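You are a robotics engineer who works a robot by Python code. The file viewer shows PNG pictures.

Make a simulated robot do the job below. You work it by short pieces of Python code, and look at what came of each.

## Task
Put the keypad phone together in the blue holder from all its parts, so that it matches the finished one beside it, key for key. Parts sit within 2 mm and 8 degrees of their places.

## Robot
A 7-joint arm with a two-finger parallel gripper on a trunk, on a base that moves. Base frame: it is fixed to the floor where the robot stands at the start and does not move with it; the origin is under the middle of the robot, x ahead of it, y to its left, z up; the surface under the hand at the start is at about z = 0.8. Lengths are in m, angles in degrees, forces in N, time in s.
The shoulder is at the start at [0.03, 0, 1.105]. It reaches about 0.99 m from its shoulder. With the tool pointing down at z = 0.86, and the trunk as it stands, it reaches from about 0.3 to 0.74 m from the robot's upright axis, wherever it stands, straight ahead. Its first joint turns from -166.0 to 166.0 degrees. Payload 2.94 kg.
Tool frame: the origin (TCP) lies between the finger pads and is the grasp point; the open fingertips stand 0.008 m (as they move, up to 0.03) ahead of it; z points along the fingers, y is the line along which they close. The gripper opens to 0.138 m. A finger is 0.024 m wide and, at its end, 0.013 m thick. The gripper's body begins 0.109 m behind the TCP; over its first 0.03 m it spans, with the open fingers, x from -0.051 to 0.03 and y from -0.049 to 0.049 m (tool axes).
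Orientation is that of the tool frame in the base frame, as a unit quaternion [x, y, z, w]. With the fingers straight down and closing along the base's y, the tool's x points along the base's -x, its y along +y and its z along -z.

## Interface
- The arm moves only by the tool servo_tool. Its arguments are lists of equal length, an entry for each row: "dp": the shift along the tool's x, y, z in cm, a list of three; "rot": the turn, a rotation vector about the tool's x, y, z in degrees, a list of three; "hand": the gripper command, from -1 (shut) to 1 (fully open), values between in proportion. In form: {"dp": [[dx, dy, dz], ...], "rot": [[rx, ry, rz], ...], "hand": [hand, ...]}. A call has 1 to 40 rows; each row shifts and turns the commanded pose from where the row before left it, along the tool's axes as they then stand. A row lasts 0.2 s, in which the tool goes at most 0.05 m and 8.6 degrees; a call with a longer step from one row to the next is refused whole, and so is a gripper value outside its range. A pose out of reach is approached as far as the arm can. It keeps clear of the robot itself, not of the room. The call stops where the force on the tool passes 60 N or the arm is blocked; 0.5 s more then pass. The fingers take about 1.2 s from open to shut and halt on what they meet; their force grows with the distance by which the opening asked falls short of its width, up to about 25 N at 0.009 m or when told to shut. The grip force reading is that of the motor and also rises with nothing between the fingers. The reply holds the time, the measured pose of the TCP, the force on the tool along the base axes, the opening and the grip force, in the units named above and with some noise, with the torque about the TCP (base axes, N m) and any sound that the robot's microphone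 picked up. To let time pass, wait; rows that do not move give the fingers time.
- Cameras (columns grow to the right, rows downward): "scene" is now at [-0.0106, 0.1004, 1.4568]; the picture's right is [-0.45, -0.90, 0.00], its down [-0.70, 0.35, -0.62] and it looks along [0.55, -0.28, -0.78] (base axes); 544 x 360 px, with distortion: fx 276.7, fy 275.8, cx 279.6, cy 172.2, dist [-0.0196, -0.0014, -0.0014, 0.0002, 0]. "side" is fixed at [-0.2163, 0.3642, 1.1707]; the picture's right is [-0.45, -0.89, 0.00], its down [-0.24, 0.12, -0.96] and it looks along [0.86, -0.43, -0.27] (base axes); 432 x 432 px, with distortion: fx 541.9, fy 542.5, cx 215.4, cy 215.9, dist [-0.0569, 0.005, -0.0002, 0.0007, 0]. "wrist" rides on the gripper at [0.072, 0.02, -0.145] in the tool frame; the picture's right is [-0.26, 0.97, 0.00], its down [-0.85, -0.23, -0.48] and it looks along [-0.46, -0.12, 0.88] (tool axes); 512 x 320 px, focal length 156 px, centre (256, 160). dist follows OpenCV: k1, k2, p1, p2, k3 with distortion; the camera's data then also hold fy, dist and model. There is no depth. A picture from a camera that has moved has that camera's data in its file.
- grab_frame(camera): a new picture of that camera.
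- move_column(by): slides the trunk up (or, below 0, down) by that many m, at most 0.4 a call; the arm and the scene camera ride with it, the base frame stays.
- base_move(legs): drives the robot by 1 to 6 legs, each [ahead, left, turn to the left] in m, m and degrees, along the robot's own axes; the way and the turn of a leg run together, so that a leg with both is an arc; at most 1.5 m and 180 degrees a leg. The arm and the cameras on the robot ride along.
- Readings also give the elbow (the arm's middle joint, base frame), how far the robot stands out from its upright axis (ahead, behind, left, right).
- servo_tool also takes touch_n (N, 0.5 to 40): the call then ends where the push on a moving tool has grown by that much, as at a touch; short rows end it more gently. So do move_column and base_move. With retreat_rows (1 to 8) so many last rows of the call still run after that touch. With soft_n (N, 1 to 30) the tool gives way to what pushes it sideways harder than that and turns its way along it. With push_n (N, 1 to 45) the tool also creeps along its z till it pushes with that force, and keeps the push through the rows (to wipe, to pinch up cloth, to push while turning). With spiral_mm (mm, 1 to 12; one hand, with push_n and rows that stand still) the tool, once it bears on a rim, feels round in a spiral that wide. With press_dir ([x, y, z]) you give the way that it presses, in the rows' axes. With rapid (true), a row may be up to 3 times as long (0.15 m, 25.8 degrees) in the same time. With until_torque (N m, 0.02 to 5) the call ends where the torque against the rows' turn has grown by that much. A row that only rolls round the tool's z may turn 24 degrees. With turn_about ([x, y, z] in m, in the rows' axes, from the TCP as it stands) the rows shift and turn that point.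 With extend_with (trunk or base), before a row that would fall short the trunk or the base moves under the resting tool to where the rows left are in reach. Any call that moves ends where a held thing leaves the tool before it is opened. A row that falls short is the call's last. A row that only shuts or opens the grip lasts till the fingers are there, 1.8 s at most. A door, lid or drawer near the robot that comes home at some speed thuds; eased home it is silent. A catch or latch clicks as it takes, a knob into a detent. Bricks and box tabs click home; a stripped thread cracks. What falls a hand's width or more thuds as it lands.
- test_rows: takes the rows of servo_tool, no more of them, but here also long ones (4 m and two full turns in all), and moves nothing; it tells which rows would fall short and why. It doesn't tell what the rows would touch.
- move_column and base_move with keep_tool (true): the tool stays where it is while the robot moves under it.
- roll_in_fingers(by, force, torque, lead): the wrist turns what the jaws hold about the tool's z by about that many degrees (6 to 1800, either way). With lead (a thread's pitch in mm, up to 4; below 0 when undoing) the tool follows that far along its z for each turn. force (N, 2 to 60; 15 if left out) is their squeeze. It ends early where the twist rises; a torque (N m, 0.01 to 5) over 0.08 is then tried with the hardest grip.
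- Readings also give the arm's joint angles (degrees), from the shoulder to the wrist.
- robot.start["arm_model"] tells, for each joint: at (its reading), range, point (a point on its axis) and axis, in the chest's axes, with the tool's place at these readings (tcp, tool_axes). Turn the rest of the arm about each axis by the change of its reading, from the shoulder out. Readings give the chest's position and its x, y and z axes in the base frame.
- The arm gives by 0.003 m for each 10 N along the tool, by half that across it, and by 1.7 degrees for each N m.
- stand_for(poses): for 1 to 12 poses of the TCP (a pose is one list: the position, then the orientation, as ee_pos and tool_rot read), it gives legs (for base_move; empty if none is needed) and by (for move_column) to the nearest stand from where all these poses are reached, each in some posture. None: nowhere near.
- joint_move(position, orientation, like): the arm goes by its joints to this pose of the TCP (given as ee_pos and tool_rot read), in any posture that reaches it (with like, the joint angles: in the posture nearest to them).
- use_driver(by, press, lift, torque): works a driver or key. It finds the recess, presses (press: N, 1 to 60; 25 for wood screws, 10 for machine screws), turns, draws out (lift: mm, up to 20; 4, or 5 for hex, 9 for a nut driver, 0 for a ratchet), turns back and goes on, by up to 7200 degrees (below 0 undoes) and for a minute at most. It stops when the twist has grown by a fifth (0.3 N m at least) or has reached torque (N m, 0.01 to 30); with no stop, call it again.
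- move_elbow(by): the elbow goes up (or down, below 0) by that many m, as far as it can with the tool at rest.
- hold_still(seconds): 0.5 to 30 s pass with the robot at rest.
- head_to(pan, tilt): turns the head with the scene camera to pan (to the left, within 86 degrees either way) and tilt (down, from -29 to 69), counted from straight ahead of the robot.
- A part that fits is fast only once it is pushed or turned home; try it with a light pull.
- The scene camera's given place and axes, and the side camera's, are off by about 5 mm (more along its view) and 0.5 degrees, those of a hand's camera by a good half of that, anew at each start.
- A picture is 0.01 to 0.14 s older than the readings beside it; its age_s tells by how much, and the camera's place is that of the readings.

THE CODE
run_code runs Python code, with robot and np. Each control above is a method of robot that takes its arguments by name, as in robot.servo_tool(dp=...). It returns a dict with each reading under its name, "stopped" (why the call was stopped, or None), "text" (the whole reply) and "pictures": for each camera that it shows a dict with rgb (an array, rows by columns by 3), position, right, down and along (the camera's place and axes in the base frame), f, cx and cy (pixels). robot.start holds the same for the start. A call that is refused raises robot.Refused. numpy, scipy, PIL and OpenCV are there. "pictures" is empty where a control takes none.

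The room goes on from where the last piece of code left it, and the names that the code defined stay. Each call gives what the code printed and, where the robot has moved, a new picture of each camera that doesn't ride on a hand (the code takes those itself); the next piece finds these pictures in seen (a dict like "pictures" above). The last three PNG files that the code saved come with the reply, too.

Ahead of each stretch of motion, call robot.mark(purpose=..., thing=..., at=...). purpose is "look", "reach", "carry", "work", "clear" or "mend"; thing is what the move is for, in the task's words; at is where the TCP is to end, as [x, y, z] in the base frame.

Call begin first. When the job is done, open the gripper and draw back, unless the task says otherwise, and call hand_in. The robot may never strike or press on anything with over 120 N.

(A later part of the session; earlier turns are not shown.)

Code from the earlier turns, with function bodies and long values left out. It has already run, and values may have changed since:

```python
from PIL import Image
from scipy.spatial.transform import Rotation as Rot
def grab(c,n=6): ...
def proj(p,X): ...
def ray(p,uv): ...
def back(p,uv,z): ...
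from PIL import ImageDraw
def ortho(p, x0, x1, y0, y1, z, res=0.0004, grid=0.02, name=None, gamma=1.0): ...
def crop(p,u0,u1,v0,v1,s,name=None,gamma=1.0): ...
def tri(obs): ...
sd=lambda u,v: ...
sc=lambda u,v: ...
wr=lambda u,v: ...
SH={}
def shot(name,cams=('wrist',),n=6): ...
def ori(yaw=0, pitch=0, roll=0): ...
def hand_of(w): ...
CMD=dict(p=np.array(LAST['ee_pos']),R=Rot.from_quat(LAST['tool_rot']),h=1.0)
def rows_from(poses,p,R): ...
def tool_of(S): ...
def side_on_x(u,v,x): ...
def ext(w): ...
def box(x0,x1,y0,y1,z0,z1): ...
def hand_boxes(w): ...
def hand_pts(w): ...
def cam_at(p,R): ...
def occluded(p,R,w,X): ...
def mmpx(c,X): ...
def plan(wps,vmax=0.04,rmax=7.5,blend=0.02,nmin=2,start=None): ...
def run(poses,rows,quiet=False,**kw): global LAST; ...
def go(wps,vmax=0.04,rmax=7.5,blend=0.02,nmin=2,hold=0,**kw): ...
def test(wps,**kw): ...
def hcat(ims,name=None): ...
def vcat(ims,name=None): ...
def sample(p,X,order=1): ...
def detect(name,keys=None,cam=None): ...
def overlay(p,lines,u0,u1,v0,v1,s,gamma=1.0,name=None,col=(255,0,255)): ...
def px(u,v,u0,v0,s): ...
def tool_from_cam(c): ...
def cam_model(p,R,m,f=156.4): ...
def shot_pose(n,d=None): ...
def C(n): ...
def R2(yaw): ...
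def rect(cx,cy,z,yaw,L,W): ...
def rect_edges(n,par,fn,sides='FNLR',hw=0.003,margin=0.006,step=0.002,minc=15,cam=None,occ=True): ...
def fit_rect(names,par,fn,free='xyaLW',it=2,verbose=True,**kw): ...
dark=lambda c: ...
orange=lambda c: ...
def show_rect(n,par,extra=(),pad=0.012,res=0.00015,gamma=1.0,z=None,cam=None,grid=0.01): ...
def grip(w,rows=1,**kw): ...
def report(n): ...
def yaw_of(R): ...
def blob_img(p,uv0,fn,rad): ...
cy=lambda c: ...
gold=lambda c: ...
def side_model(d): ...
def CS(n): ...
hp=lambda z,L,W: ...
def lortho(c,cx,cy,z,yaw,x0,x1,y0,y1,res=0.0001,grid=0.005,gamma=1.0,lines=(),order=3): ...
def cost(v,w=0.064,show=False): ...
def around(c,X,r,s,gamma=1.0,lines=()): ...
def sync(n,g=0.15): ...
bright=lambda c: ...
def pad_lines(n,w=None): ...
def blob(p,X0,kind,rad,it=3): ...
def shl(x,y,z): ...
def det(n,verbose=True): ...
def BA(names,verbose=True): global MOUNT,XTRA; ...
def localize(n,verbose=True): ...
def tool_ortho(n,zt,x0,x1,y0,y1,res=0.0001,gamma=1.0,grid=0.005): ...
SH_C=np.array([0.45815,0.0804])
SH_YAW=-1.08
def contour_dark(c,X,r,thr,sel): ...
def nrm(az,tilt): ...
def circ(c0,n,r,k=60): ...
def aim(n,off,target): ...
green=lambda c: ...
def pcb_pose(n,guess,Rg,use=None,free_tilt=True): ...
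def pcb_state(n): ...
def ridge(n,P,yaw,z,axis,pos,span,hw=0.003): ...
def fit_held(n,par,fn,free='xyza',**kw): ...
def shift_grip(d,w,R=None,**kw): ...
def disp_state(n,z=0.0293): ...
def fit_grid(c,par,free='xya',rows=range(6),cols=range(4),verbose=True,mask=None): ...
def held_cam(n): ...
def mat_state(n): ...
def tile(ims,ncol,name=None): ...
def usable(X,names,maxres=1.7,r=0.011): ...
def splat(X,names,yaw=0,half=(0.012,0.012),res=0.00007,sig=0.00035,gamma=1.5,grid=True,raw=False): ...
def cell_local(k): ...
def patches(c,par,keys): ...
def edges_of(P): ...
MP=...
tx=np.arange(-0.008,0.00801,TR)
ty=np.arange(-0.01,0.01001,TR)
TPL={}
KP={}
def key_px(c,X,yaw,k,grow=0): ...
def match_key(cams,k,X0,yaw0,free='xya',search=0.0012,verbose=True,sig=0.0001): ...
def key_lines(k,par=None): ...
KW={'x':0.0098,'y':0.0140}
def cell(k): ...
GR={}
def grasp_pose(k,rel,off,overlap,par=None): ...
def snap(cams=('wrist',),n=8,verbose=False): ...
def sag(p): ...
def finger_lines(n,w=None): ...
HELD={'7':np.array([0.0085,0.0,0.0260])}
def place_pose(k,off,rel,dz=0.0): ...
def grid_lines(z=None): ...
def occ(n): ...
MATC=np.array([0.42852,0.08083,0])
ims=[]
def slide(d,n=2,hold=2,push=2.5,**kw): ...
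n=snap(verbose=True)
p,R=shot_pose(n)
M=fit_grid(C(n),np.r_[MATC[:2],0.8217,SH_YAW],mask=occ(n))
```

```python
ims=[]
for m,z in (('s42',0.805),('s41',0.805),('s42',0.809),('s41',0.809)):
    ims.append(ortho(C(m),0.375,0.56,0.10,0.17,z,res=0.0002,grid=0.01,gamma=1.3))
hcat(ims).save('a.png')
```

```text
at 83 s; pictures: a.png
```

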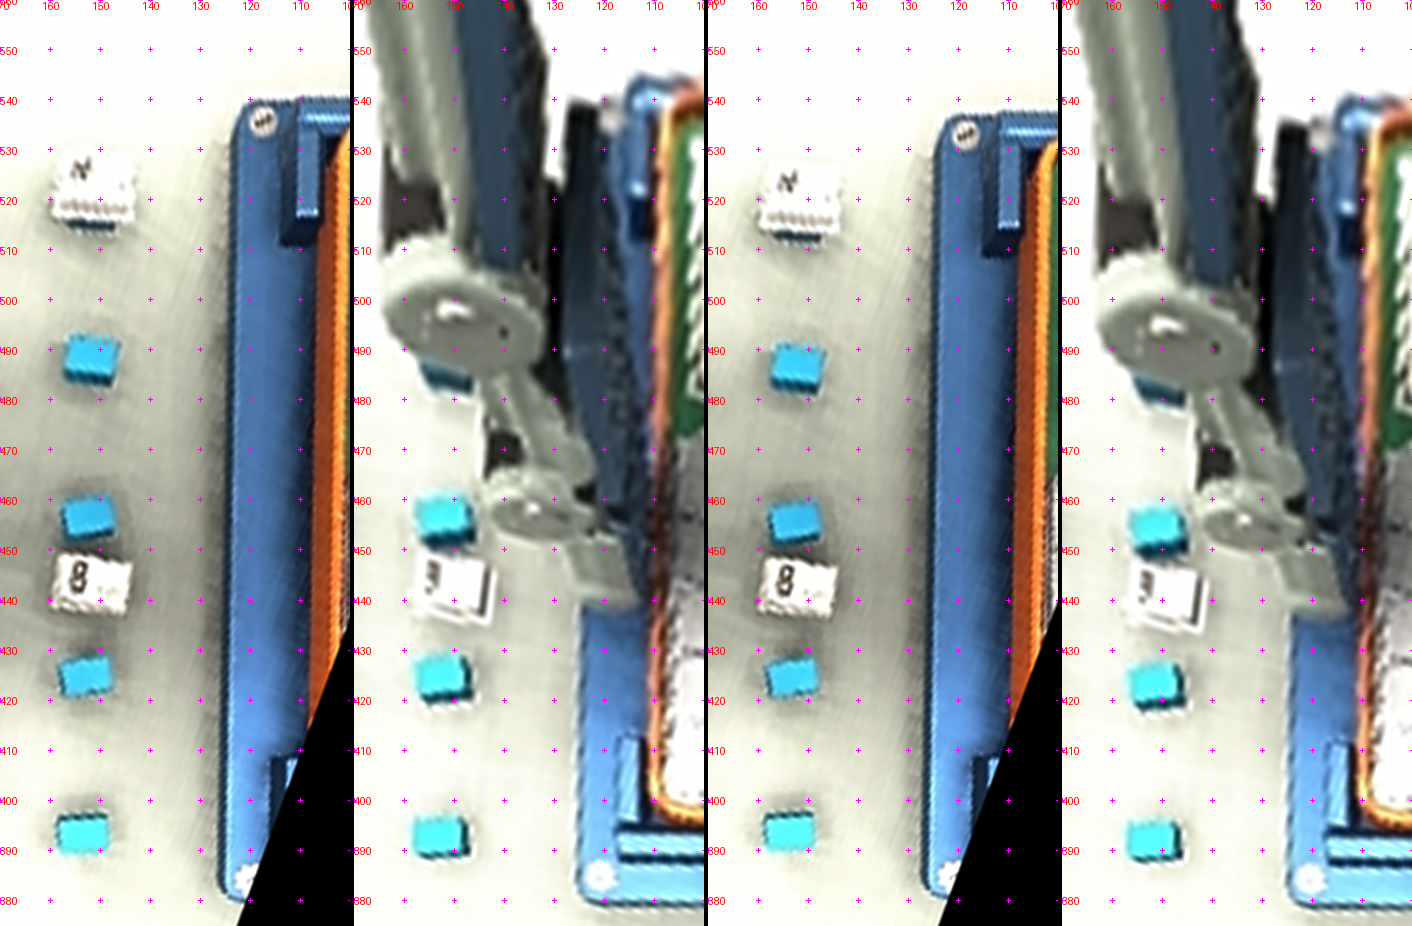

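```python
HIST=[]
def syncf(n,F=0.0,g=0.15):
    sync(n,g); CMD['p']=CMD['p']-[0,0,0.0003*F]
def release(w,up=0.010,thing=''):
    """open, then rise straight"""
    p0=CMD['p'].copy(); robot.mark(purpose='clear',thing=thing,at=(p0+[0,0,up]).tolist())
    return grip(w)
def to_key(k,g,Rg,w,zc=0.868,via=(),vmax=0.035,hover=0.0):
    robot.mark(purpose='reach',thing='key '+k,at=g.tolist())
    p0=CMD['p'].copy(); t=g+sag(g)+[0,0,hover]
    wps=[(np.r_[p0[:2],max(zc,p0[2]+0.012)],None,None)]+list(via)+[(np.r_[t[:2],max(zc-0.005,t[2]+0.02)],Rg,hand_of(w)),(t,Rg,hand_of(w))]
    return go(wps,vmax=vmax,blend=0.01,quiet=True)
def look_key(n,k,name='a.png',fit=True):
    if fit:
        par,e=match_key([C(n)],k,KP[k][:3],KP[k][3])
    p,R=shot_pose(n); print('KP in tool',(R.inv().apply(KP[k][:3]-p)*1000).round(2),'overlap',round((KP[k][2]-(p[2]-ext(KW['y' if GR[k]['rel']%180==0 else 'x'])-0.0002))*1000,2))
    hcat([overlay(C(n),key_lines(k)+finger_lines(n),205,305,95,185,7,gamma=1.2),crop(C(n),205,305,95,185,7,gamma=1.2)]).save(name)
syncf('s47',2.35)
release(0.0145,thing='key 7')
g,Rg=grasp_pose('#',0,(0.006,0),0.0033); print(g)
r=to_key('#',g,Rg,0.021)
n=snap(verbose=True); look_key(n,'#')
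lortho(C(n),MATC[0],MATC[1],0.8217,SH_YAW,-0.036,0.036,-0.032,0.032,res=0.00008,grid=0,gamma=1.5).save('b.png')
```

```text
sync [ 0.22  1.14 -0.22] [-0.22 -0.08 -0.32]
t=83.4 rows=1 ee=[0.4168, 0.107, 0.8527] err_mm=[ 0.5 -0.1 -0.9] err_deg=[-0.22  0.04  0.27] F=[0.3, 0.7, -0.4] T=[-0.03, -0.01, 0.01] w=0.0143 gf=0.0 stop=None mean force: [0.13, -0.04, 1.92] joints allow a turn about the tool's z of: [290.0, -180.0]
[0.5270206  0.15061702 0.83823541]
t=87.2 rows=16 ee=[0.5285, 0.1492, 0.8371] err_mm=[ 1.5 -1.4 -0.8] err_deg=[ 0.11 -0.01 -0.17] F=[0.7, -0.7, 0.0] T=[0.0, 0.01, -0.02] w=0.0203 gf=0.0 stop=None joints allow a turn about the tool's z of: [190.0, -260.0]
loc s48 22 med px 0.05 [ 0.96 -0.36 -0.86] [-0.05 -0.12  0.07]
s48 vision [526.91 150.03 836.44] [ 0.17  0.06 -5.15] | cam reading [525.96 150.39 837.3 ] [ 0.21  0.17 -5.23] | ee [528.5 149.2 837.1] [ 0.11  0.   -5.27]
# [521.05 151.21 812.43] yaw -5.0 rms 0.31 views 1
KP in tool [ 5.92  0.52 24.01] overlap 5.1
at 87 s; pictures: scene, side, a.png, b.png
```

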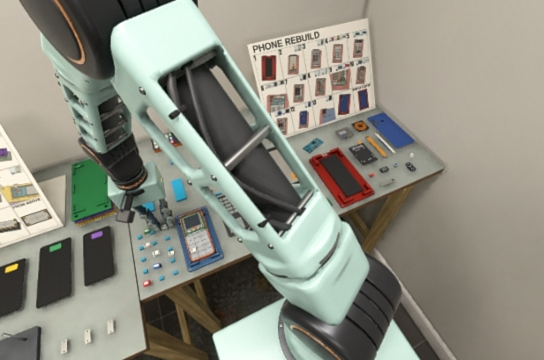

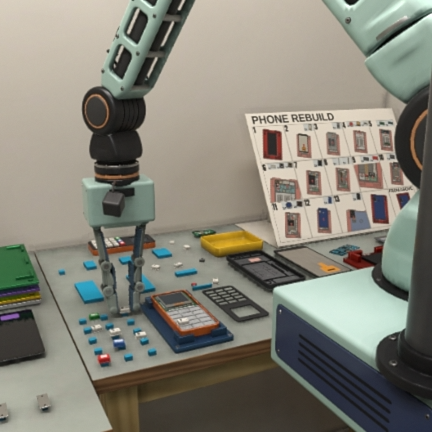

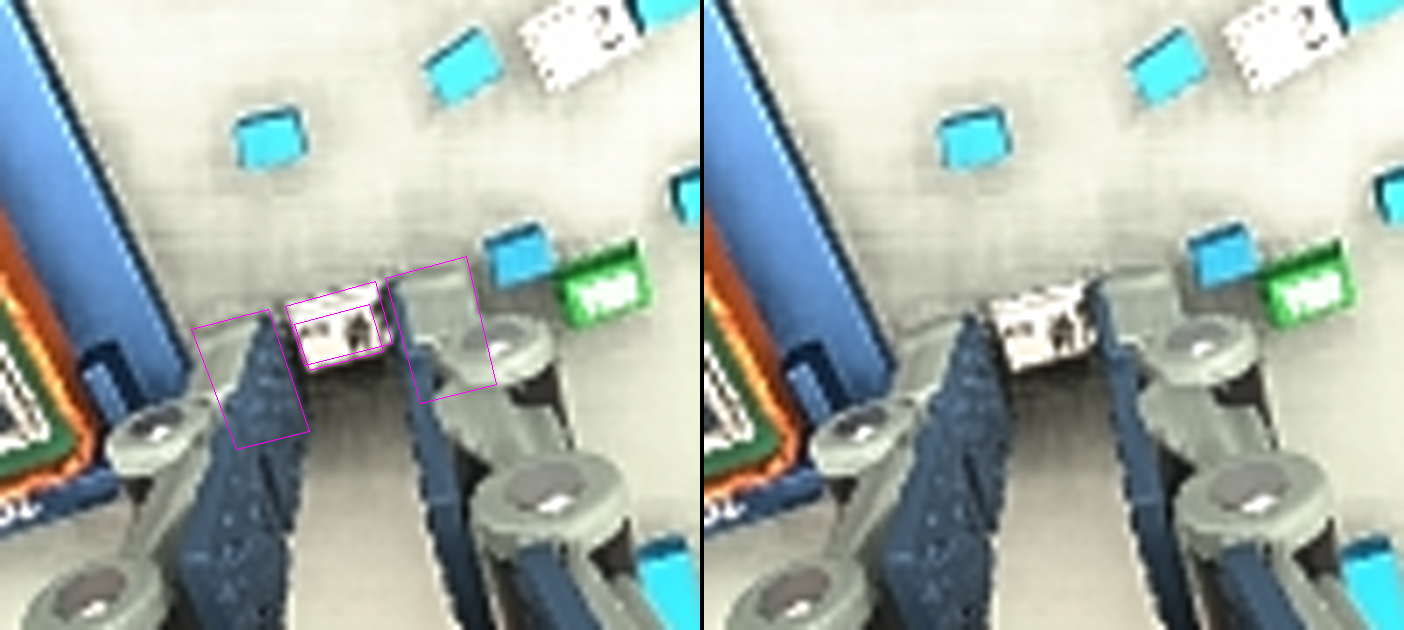

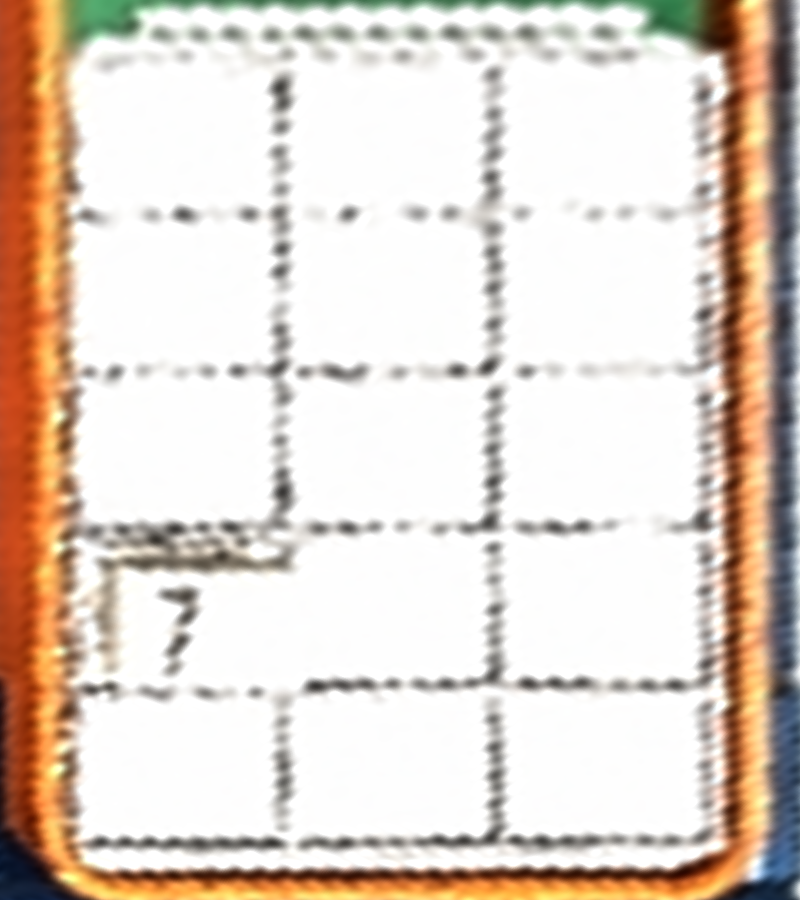

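```python
M=fit_grid(C('s48'),np.r_[MATC[:2],0.8217,SH_YAW],mask=occ('s48'))
match_key([C('s48')],'7',np.r_[cell('7')[:2],0.8282],-1)
sync('s48')
r=shift_grip([0,0.0004,0.0012],0.0095)
n=snap(verbose=True); look_key(n,'#')
```

```text
grid [428.58  81.8  821.7 ] -0.79 n 13 10 mad 0.03
7 [416.25  98.72 828.2 ] yaw -0.0 rms 0.24 views 1
sync [-0.11 -0.59 -1.45] [ 0.17  0.05 -0.05]
t=88.1 rows=2 ee=[0.5288, 0.1511, 0.8386] err_mm=[1.9 0.7 1. ] err_deg=[ 0.2  -0.13 -0.05] F=[-0.1, 0.4, -0.3] T=[0.0, -0.02, 0.0] w=0.014 gf=10.9 stop=None joints allow a turn about the tool's z of: [190.0, -260.0]
loc s49 23 med px 0.06 [-0.22 -1.11  0.62] [-0.07 -0.07  0.03]
s49 vision [527.38 151.01 837.38] [ 0.13 -0.02 -5.14] | cam reading [527.59 152.12 836.76] [ 0.2   0.05 -5.17] | ee [528.8 151.1 838.6] [ 0.23 -0.11 -5.16]
# [521.27 151.74 812.43] yaw -7.0 rms 0.31 views 1
KP in tool [ 6.33 -0.49 24.94] overlap 4.16
at 88 s; pictures: scene, side, a.png
```

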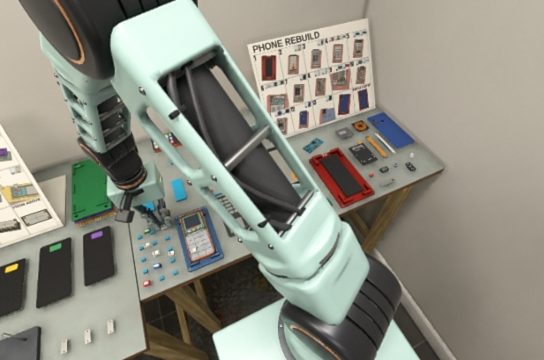

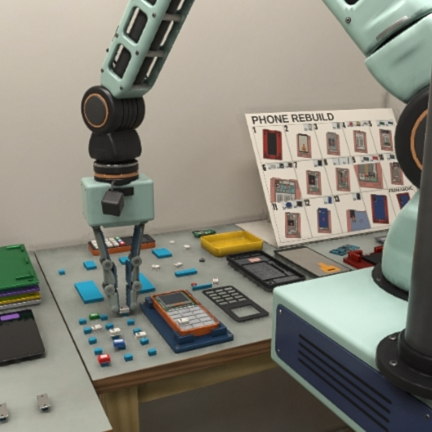

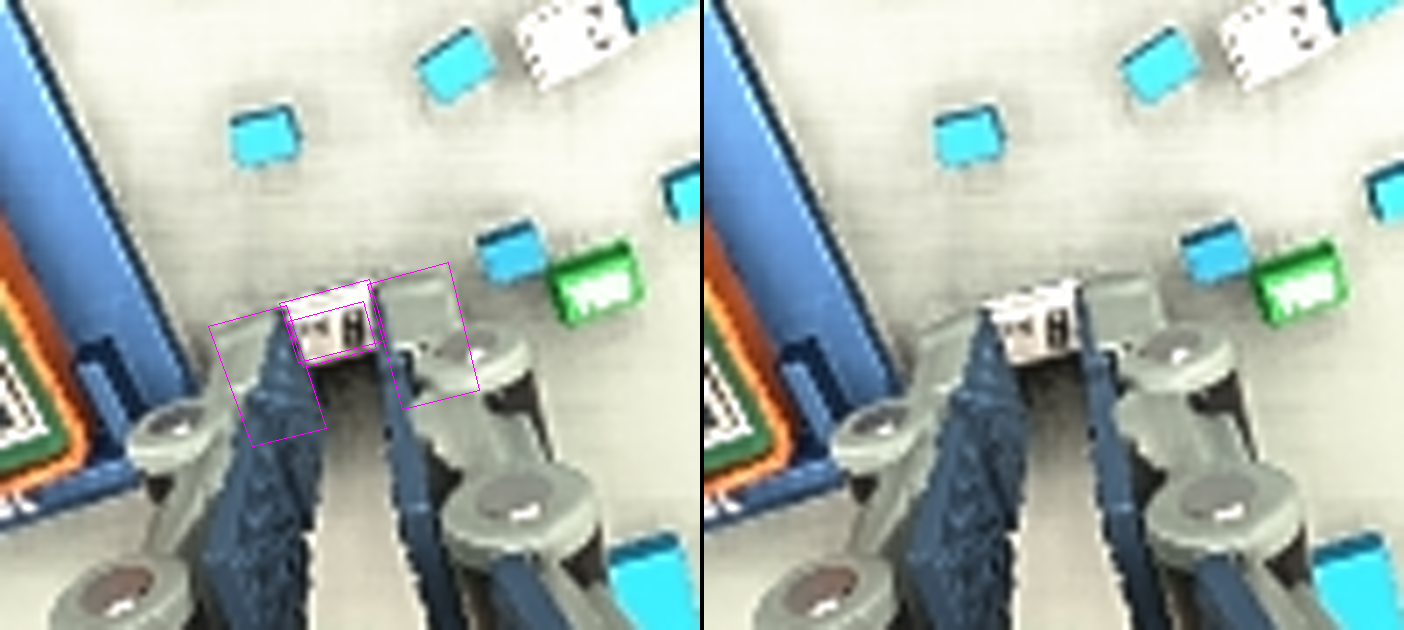

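```python
MATC=np.array([0.42850,0.08155,0]); KTOP=0.8282
def ssync(n,gt=0.5,gr=0.75,gz=0.8,F=0.0):
    p,R=shot_pose(n); d=p-[0,0,0.0005*F]-CMD['p']; er=np.r_[p[:2]-[0.1,-0.07],0]; er/=np.linalg.norm(er); et=np.array([-er[1],er[0],0])
    HIST.append((n,CMD['p'].copy(),p.copy()))
    a=(R*CMD['R'].inv()).as_rotvec()
    CMD.update(p=CMD['p']+gr*(d@er)*er+gt*(d@et)*et+[0,0,gz*d[2]],R=Rot.from_rotvec(a*0.15)*CMD['R']); HIST[-1]+=(CMD['p'].copy(),)
    print('err xyz',(d*1000).round(2),'rad/tan',round(d@er*1000,2),round(d@et*1000,2),np.degrees(a).round(2))
def place_pose(k,off,rel,dz=0.0):
    R=ori(SH_YAW+rel); top=cell(k)+[0,0,KTOP+dz]; return top-R.apply(off),R
def carry(k,dz=0.003,zc=None,via=(),vmax=0.035):
    pp,Rp=place_pose(k,HELD[k],GR[k]['rel'],dz); robot.mark(purpose='carry',thing='key '+k,at=(pp-[0,0,dz]).tolist())
    p0=CMD['p'].copy(); zc=zc or KTOP+HELD[k][2]+0.0065+0.009
    return go([(np.r_[p0[:2],zc],None,None)]+list(via)+[(np.r_[pp[:2],zc],Rp,None),(pp+sag(pp),Rp,None)],vmax=vmax,blend=0.012,quiet=True)
PLACED=['7']
def keymask(n):
    p,R=shot_pose(n)
    def f(X):
        m=occluded(p,R,SH[n]['w'],X); cam=C(n)['position']
        for z in (0.824,0.828):
            Y=cam+(X-cam)*((z-cam[2])/(X[:,2]-cam[2]))[:,None]
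            for k in PLACED:
                L=(Y-cell(k))@R2(SH_YAW); m=m|((np.abs(L[:,0])<0.0055)&(np.abs(L[:,1])<0.0078))
        return m
    return f
def look_place(n,k,name='a.png',grid=True):
    p,R=shot_pose(n); c=C(n); X=p+R.apply(HELD[k])
    if grid:
        try: fit_grid(c,np.r_[MATC[:2],0.8217,SH_YAW],mask=keymask(n))
        except Exception as e: print('no grid')
    for kk in PLACED:
        if kk!=k and usable(np.r_[cell(kk)[:2],KTOP],[n],r=0.007):
            q,e=match_key([c],kk,np.r_[cell(kk)[:2],KTOP],SH_YAW,verbose=False,search=0.0009); print('  ',kk,((q[:2]-cell(kk)[:2])*1000).round(2),round(q[3],1),round(e,2),end=';')
    q,e=match_key([c],k,X,SH_YAW,verbose=False,search=0.0009)
    print('\nheld',k,'fit in tool',(R.inv().apply(q[:3]-p)*1000).round(2),'yaw',round(q[3],1),'rms',round(e,2),'| model minus cell',((X-cell(k)-[0,0,KTOP])*1000).round(2))
    L=[rect(*cell(kk)[:2],KTOP,SH_YAW,0.0086,0.0128) for kk in PLACED if kk!=k]+[rect(*X,SH_YAW,0.0086,0.0128)]
    hcat([lortho(c,MATC[0],MATC[1],KTOP,SH_YAW,-0.04,0.04,-0.033,0.033,res=0.0001,grid=0,gamma=1.3,lines=L),lortho(c,MATC[0],MATC[1],KTOP,SH_YAW,-0.04,0.04,-0.033,0.033,res=0.0001,grid=0,gamma=1.3)]).save(name)
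HELD['#']=np.array([0.00615,0,0.02494])
ssync('s49')
r=carry('#')
n=snap(verbose=True); look_place(n,'#')
```

```text
err xyz [ 0.46  0.58 -0.26] rad/tan 0.68 0.3 [ 0.11 -0.04 -0.03]
t=90.2 rows=8 ee=[0.4093, 0.0642, 0.8593] err_mm=[ 0.1 -0.7  2.7] err_deg=[-0.11  0.   -0.07] F=[0.1, -1.0, 0.1] T=[0.0, 0.0, -0.03] w=0.014 gf=10.5 stop=None joints allow a turn about the tool's z of: [210.0, -260.0]
loc s50 11 med px 0.03 [-0.42 -0.92 -0.85] [ 0.03 -0.01 -0.02]
s50 vision [408.62  64.23 857.84] [-0.05 -0.06 -1.12] | cam reading [409.04  65.15 858.69] [-0.07 -0.05 -1.09] | ee [409.3  64.2 859.3] [-0.11  0.   -1.15]
no grid

held # fit in tool [ 6.16  0.13 24.94] yaw -2.7 rms 0.3 | model minus cell [-0.52 -0.7   4.7 ]
at 90 s; pictures: scene, side, a.png
```

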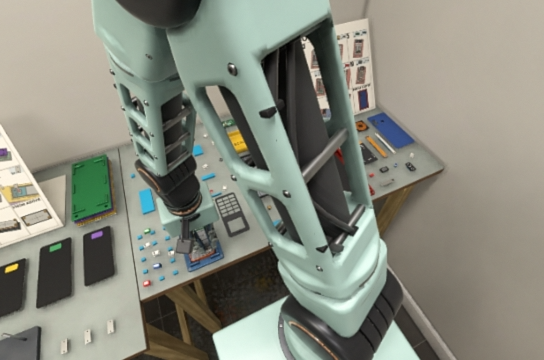

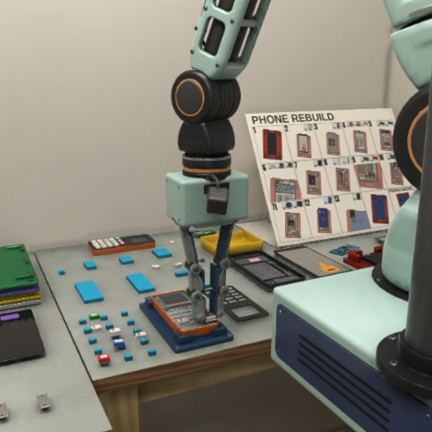

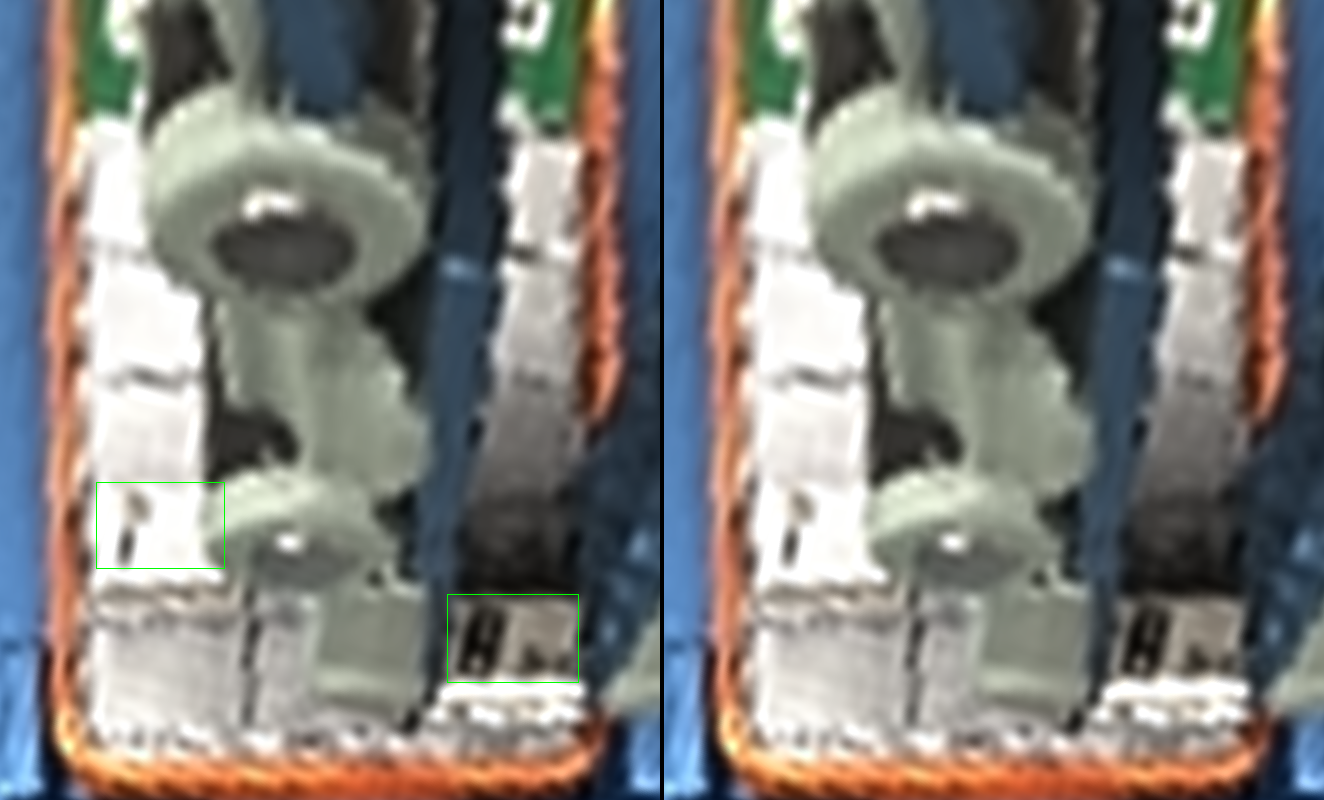

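```python
def lower(k,press=0.0003,dz=0.0,vmax=0.0025,**kw):
    pp,Rp=place_pose(k,HELD[k],GR[k]['rel'],dz-press); z0=CMD['p'][2]
    return go([(np.r_[pp[:2],z0-0.0008],None,None),(pp,None,None)],vmax=vmax,blend=0.0005,hold=2,quiet=True,**kw)
ssync('s50')
r=lower('#')
n=snap(verbose=True); look_place(n,'#')
```

```text
err xyz [-0.54 -0.68  1.27] rad/tan -0.77 -0.41 [-0.05 -0.06 -0.04]
t=91.5 rows=6 ee=[0.4097, 0.0654, 0.8532] err_mm=[0.5 0.5 0.4] err_deg=[-0.11  0.01 -0.06] F=[0.5, 0.2, -0.1] T=[-0.02, 0.03, 0.0] w=0.014 gf=10.7 stop=None mean force: [-0.23, 0.23, -0.32] joints allow a turn about the tool's z of: [210.0, -260.0]
loc s51 11 med px 0.03 [-0.97 -0.17  0.07] [-0.03 -0.01  0.02]
s51 vision [409.15  65.21 853.13] [-0.02 -0.06 -1.12] | cam reading [410.12  65.39 853.06] [ 0.01 -0.05 -1.14] | ee [409.7  65.4 853.2] [-0.11  0.   -1.15]
no grid

held # fit in tool [ 6.2   0.14 24.94] yaw -3.2 rms 0.32 | model minus cell [ 0.01  0.3  -0.02]
at 92 s; pictures: scene, side, a.png
```

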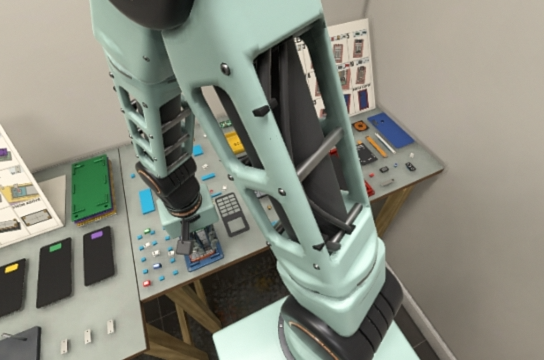

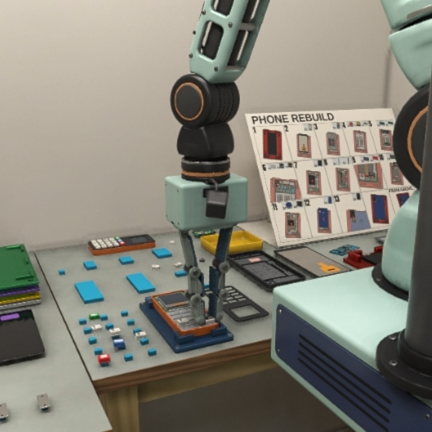

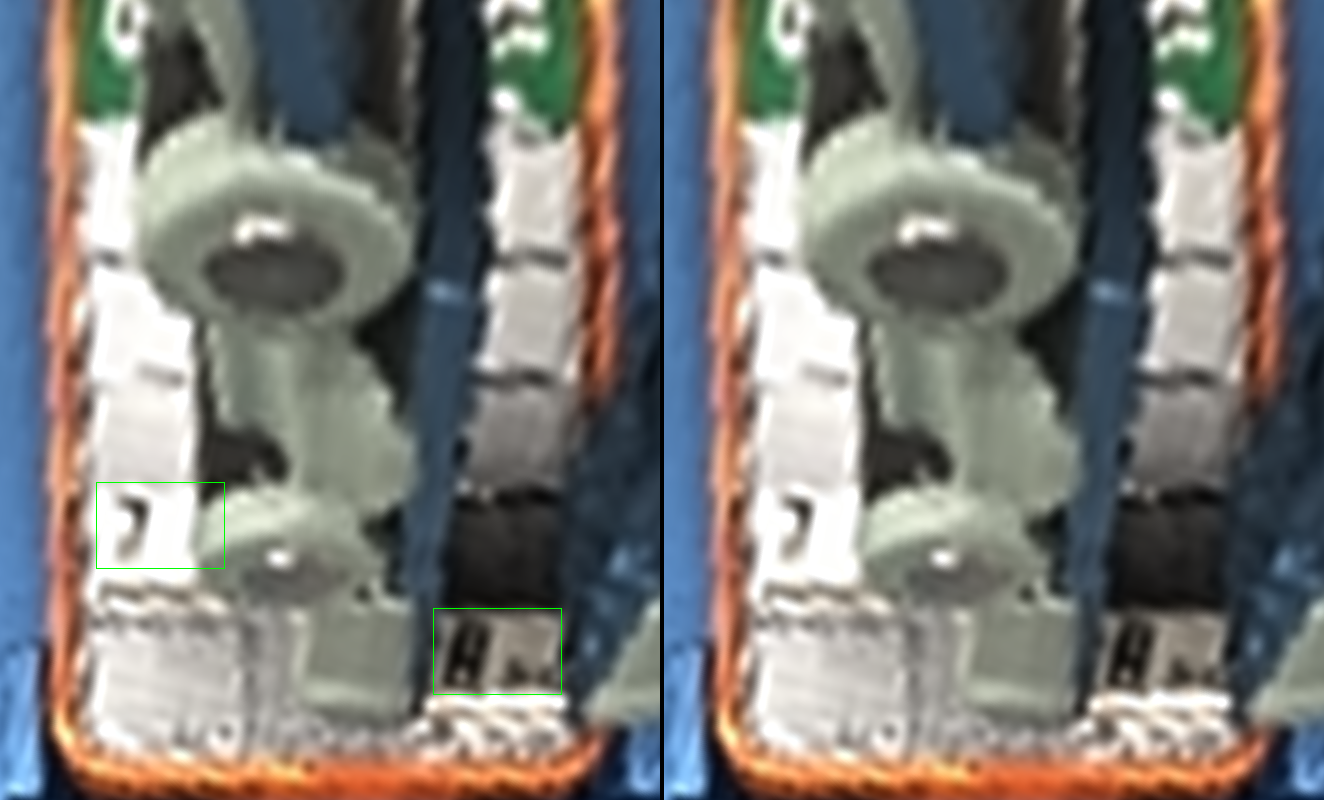

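```python
ssync('s51'); PLACED.append('#')
release(0.018,thing='key #')
g,Rg=grasp_pose('9',0,(0.006,0),0.0036); print(g)
r=to_key('9',g,Rg,0.021)
n=snap(verbose=True); look_key(n,'9')
def look_mat(n,name='b.png',gamma=1.5):
    c=C(n)
    try: fit_grid(c,np.r_[MATC[:2],0.8217,SH_YAW],mask=keymask(n))
    except Exception as e: print('no grid')
    for kk in PLACED:
        if usable(np.r_[cell(kk)[:2],KTOP],[n],r=0.007,maxres=2.0):
            q,e=match_key([c],kk,np.r_[cell(kk)[:2],KTOP],SH_YAW,verbose=False,search=0.0009); print('  ',kk,((q[:2]-cell(kk)[:2])*1000).round(2),round(q[3],1),round(e,2),end=';')
    L=[rect(*cell(kk)[:2],KTOP,SH_YAW,0.0086,0.0128) for kk in PLACED]
    hcat([lortho(c,MATC[0],MATC[1],KTOP,SH_YAW,-0.04,0.04,-0.033,0.033,res=0.0001,grid=0,gamma=gamma,lines=L),lortho(c,MATC[0],MATC[1],KTOP,SH_YAW,-0.04,0.04,-0.033,0.033,res=0.0001,grid=0,gamma=gamma)]).save(name)
look_mat(n)
```

```text
err xyz [-0.02  0.3   0.29] rad/tan 0.11 0.28 [-0.02 -0.05 -0.04]
t=92.3 rows=1 ee=[0.4097, 0.0654, 0.8528] err_mm=[ 0.5  0.3 -0.3] err_deg=[-0.1   0.02 -0.05] F=[-0.2, 0.2, -0.1] T=[-0.02, 0.0, 0.0] w=0.0178 gf=0.0 stop=None mean force: [0.13, -0.22, 0.34] joints allow a turn about the tool's z of: [210.0, -260.0]
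[0.46368686 0.18431897 0.83792435]
t=94.1 rows=7 ee=[0.4649, 0.1853, 0.8377] err_mm=[1.2 1.  0.1] err_deg=[ 0.   -0.23 -0.01] F=[0.0, 0.5, -0.3] T=[0.03, 0.0, -0.02] w=0.0217 gf=0.0 stop=None joints allow a turn about the tool's z of: [190.0, -260.0]
loc s52 19 med px 0.05 [0.08 0.57 0.22] [ 0.02 -0.09  0.04]
s52 vision [464.44 184.36 836.61] [-0.07 -0.29  0.79] | cam reading [464.37 183.79 836.39] [-0.1  -0.2   0.75] | ee [464.9 185.3 837.7] [ 0.   -0.23  0.8 ]
9 [457.44 183.99 812.42] yaw 0.0 rms 0.31 views 1
KP in tool [ 6.88 -0.01 24.15] overlap 4.91
grid [427.95  82.14 821.7 ] -1.07 n 10 9 mad 0.07
   7 [-0.15  0.31] -1.3 0.26;   # [-0.3   0.82] -1.2 0.39;
at 94 s; pictures: scene, side, a.png, b.png
```

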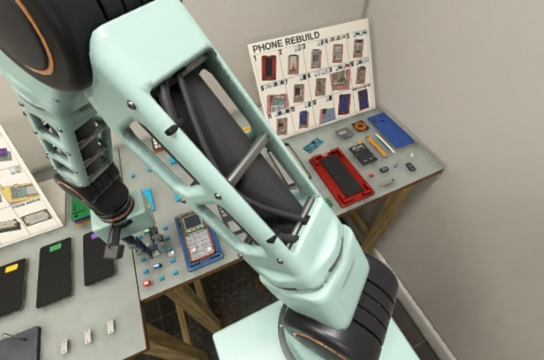

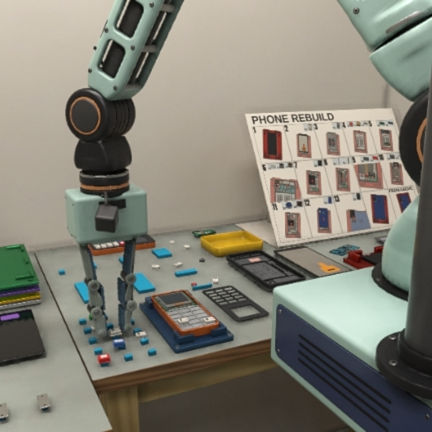

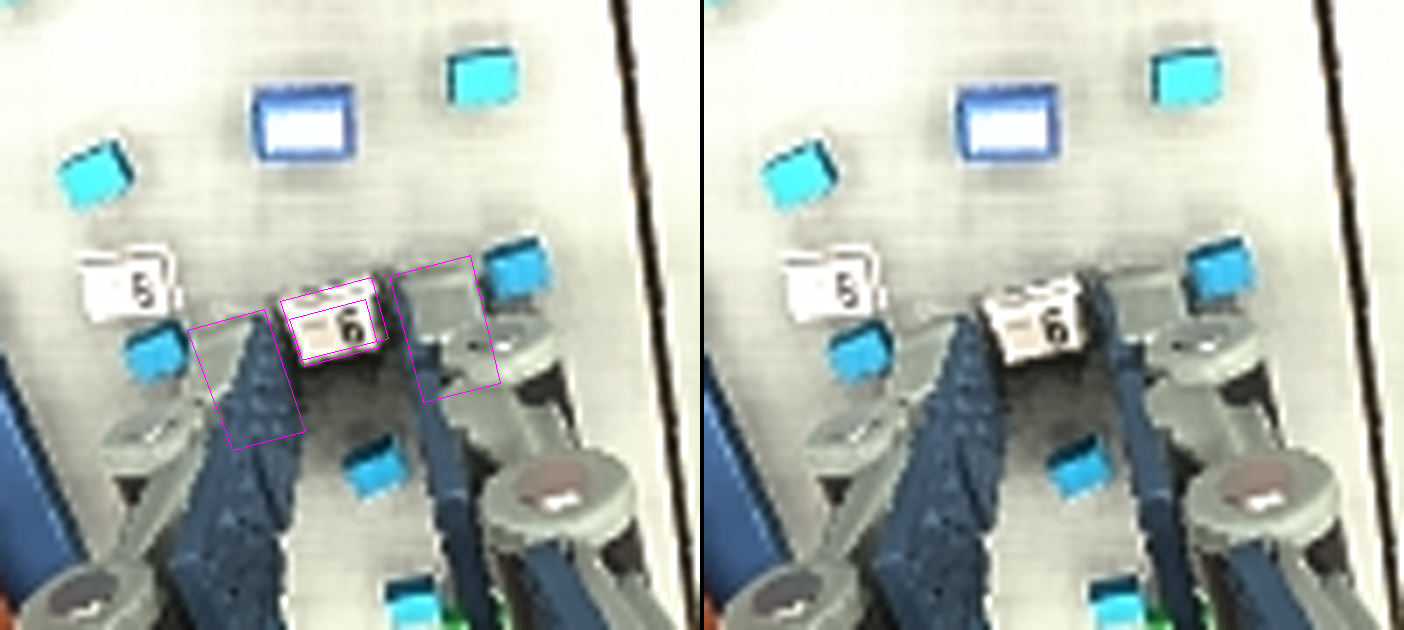

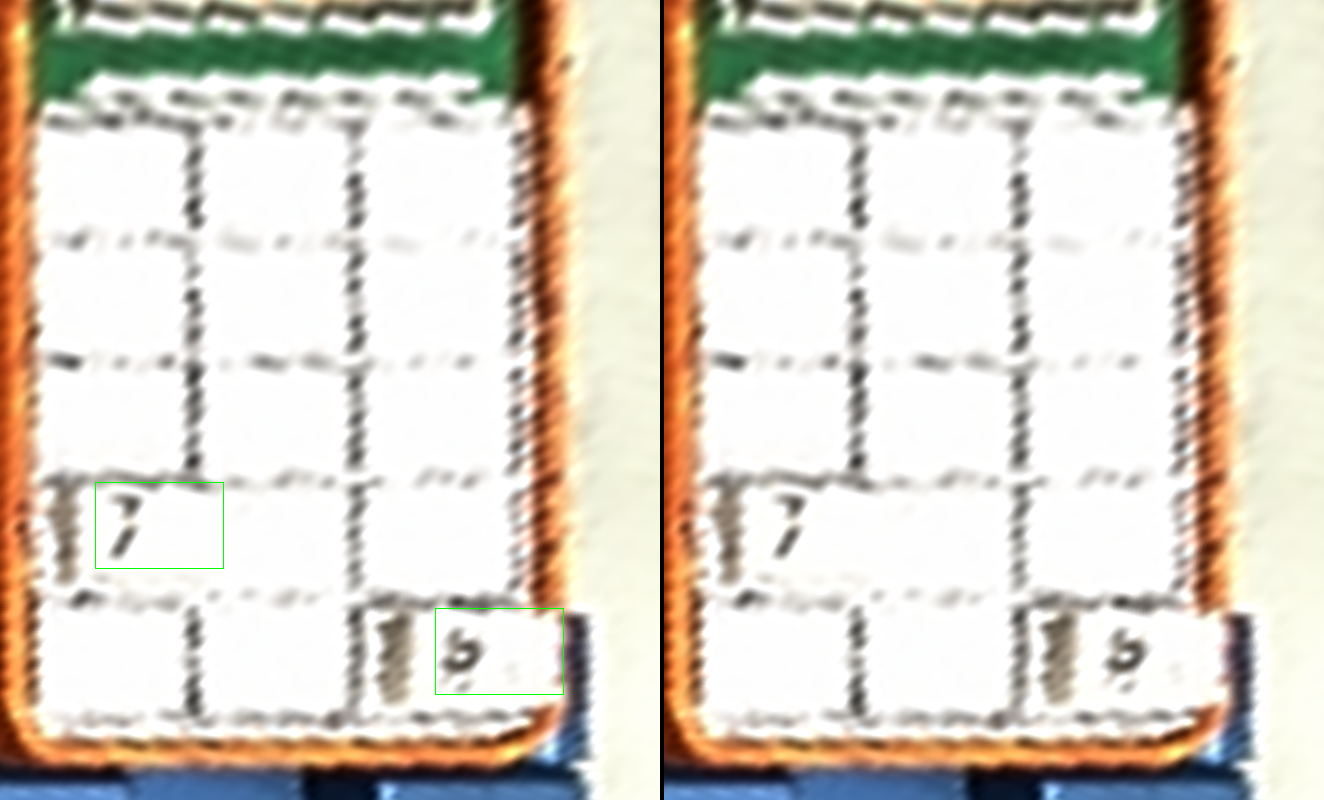

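```python
KTOP=0.8280
def sag(p): d=np.array(p)-CMD['p']; return np.array([0,0,0.006*np.clip(d[0],-0.13,0.13)+0.002*np.clip(d[1],-0.15,0.15)])
def held_fit(n,k,zt):
    p,R=shot_pose(n); X0=np.r_[KP[k][:2],zt]
    q,e=match_key([C(n)],k,X0,KP[k][3]); o=R.inv().apply(q[:3]-p); print('in tool',(o*1000).round(2)); return o
ssync('s52')
r=shift_grip([0,0,0.0012],0.0095)
n=snap(verbose=True); look_key(n,'9',fit=False)
o=held_fit(n,'9',KP['9'][2]); HELD['9']=np.array([o[0],0.0001,o[2]])
if 0.012<r['grip_width']<0.0152 and r['gripper_force']>6 and o[2]>0.0244:
    ssync(n); r=carry('9'); n=snap(verbose=True); look_place(n,'9','b.png')
```

```text
err xyz [ 0.76  0.05 -0.99] rad/tan 0.65 -0.4 [-0.07 -0.29 -0.02]
t=94.7 rows=2 ee=[0.4637, 0.184, 0.8386] err_mm=[-0.5 -0.4  0.6] err_deg=[ 0.01 -0.3  -0.01] F=[0.6, -0.1, -0.2] T=[0.03, 0.0, 0.0] w=0.0141 gf=11.3 stop=None joints allow a turn about the tool's z of: [190.0, -260.0]
loc s53 19 med px 0.04 [ 0.5  -0.16 -0.56] [ 0.01 -0.09  0.04]
s53 vision [464.08 184.3  838.32] [ 0.09 -0.34  0.79] | cam reading [463.58 184.46 838.88] [ 0.08 -0.25  0.75] | ee [463.7 184.  838.6] [ 0.   -0.34  0.8 ]
KP in tool [ 6.54 -0.02 25.86] overlap 3.21
9 [458.05 184.46 812.42] yaw 0.0 rms 0.43 views 1
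in tool [ 6.18  0.2  25.86]
err xyz [-0.12 -0.13  0.31] rad/tan -0.17 -0.04 [ 0.1  -0.29 -0.02]
t=96.5 rows=7 ee=[0.422, 0.0633, 0.856] err_mm=[ 0.2 -1.3 -0.4] err_deg=[-0.12 -0.11  0.05] F=[0.2, 0.2, 0.3] T=[0.0, -0.01, 0.02] w=0.0141 gf=10.3 stop=None joints allow a turn about the tool's z of: [210.0, -260.0]
loc s54 11 med px 0.03 [ 0.15 -0.55 -0.5 ] [ 0.03 -0.03  0.02]
s54 vision [421.27  63.83 855.65] [ 0.05  0.08 -1.08] | cam reading [421.12  64.38 856.15] [ 0.02  0.11 -1.1 ] | ee [422.   63.3 856. ] [-0.11 -0.11 -1.03]
grid [428.5   81.45 821.7 ] -1.04 n 0 1 mad 0.0
   # [-0.32  0.09] -2.0 0.29;
held 9 fit in tool [ 6.2   0.2  25.86] yaw -2.3 rms 0.43 | model minus cell [-0.54 -0.72  1.8 ]
at 97 s; pictures: scene, side, a.png, b.png
```

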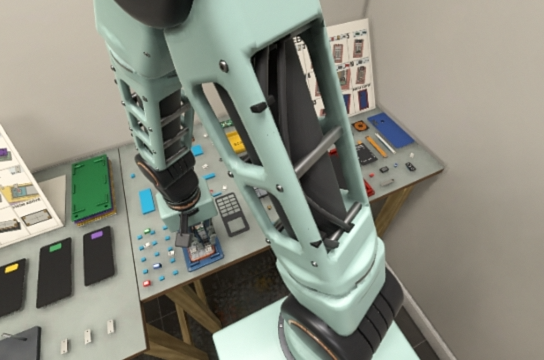

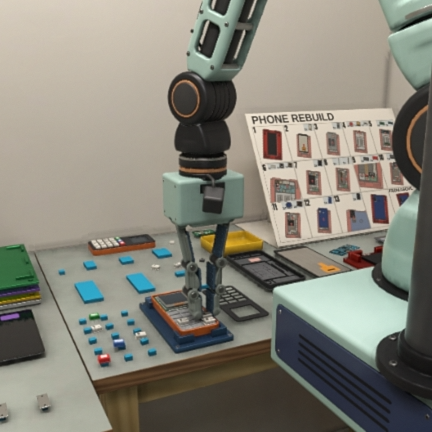

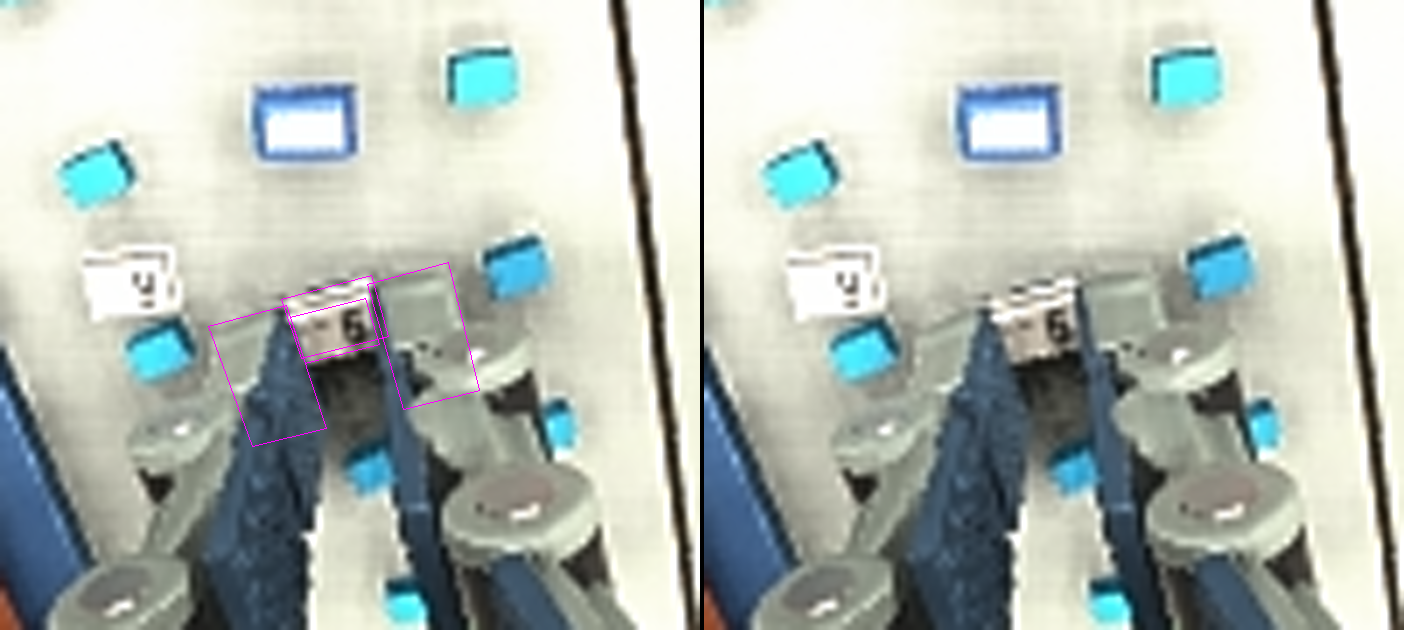

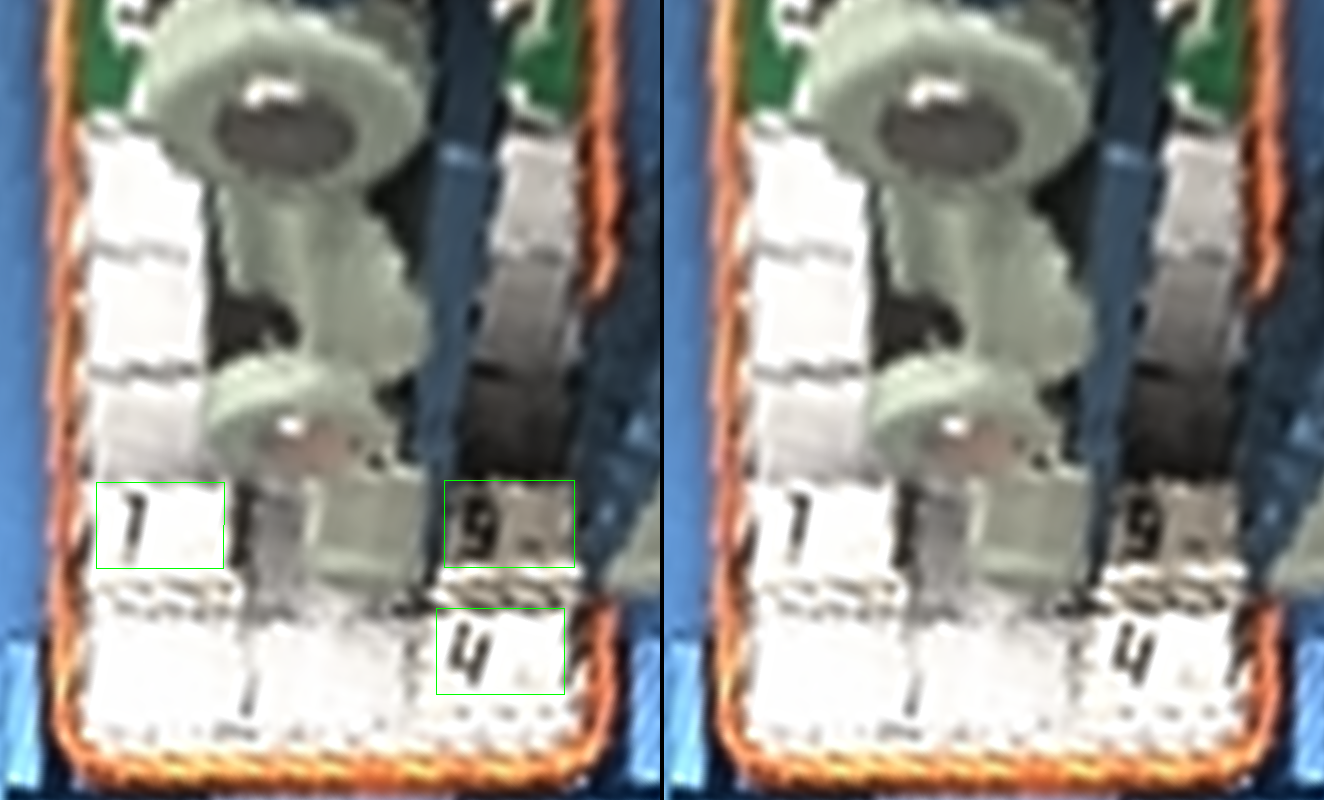

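```python
names=[k for k in SH if k.startswith('s') and k[1:].isdigit() and int(k[1:])<=48 and int(k[1:])>=3]
X=KP['#'][:3]; us=[a for a,b in usable(X,names,maxres=1.5)]; print(us)
ims=[splat(X,us+['s48'],yaw=KP['#'][3],half=(0.007,0.009),res=0.00004,sig=0.0003,grid=False)]
for k in('#','4'):
    match_key([C(u) for u in us+['s48']],k,X,KP['#'][3])
    ims.append(Image.fromarray((255-255*TPL[k][::-1,::-1]/TPL[k].max()).astype(np.uint8)).convert('RGB').resize((450,350)))
im2=[tool_ortho(m,0.02494,-0.013,0.001,-0.009,0.009,res=0.00004,grid=0) for m in('s49','s50','s51')]
print(TPL['#'].shape,tx[0],tx[-1],ty[0],ty[-1])
vcat([hcat(ims),hcat(im2)]).save('a.png')
```

```text
['s3', 's4', 's10', 's11', 's42', 's43', 's44', 's48']
# [521.01 151.17 812.43] yaw -5.5 rms 0.53 views 9
4 [521.33 150.95 812.43] yaw -12.9 rms 0.84 views 9
(161, 201) -0.008 0.007999999999999903 -0.01 0.009999999999999879
at 97 s; pictures: a.png
```

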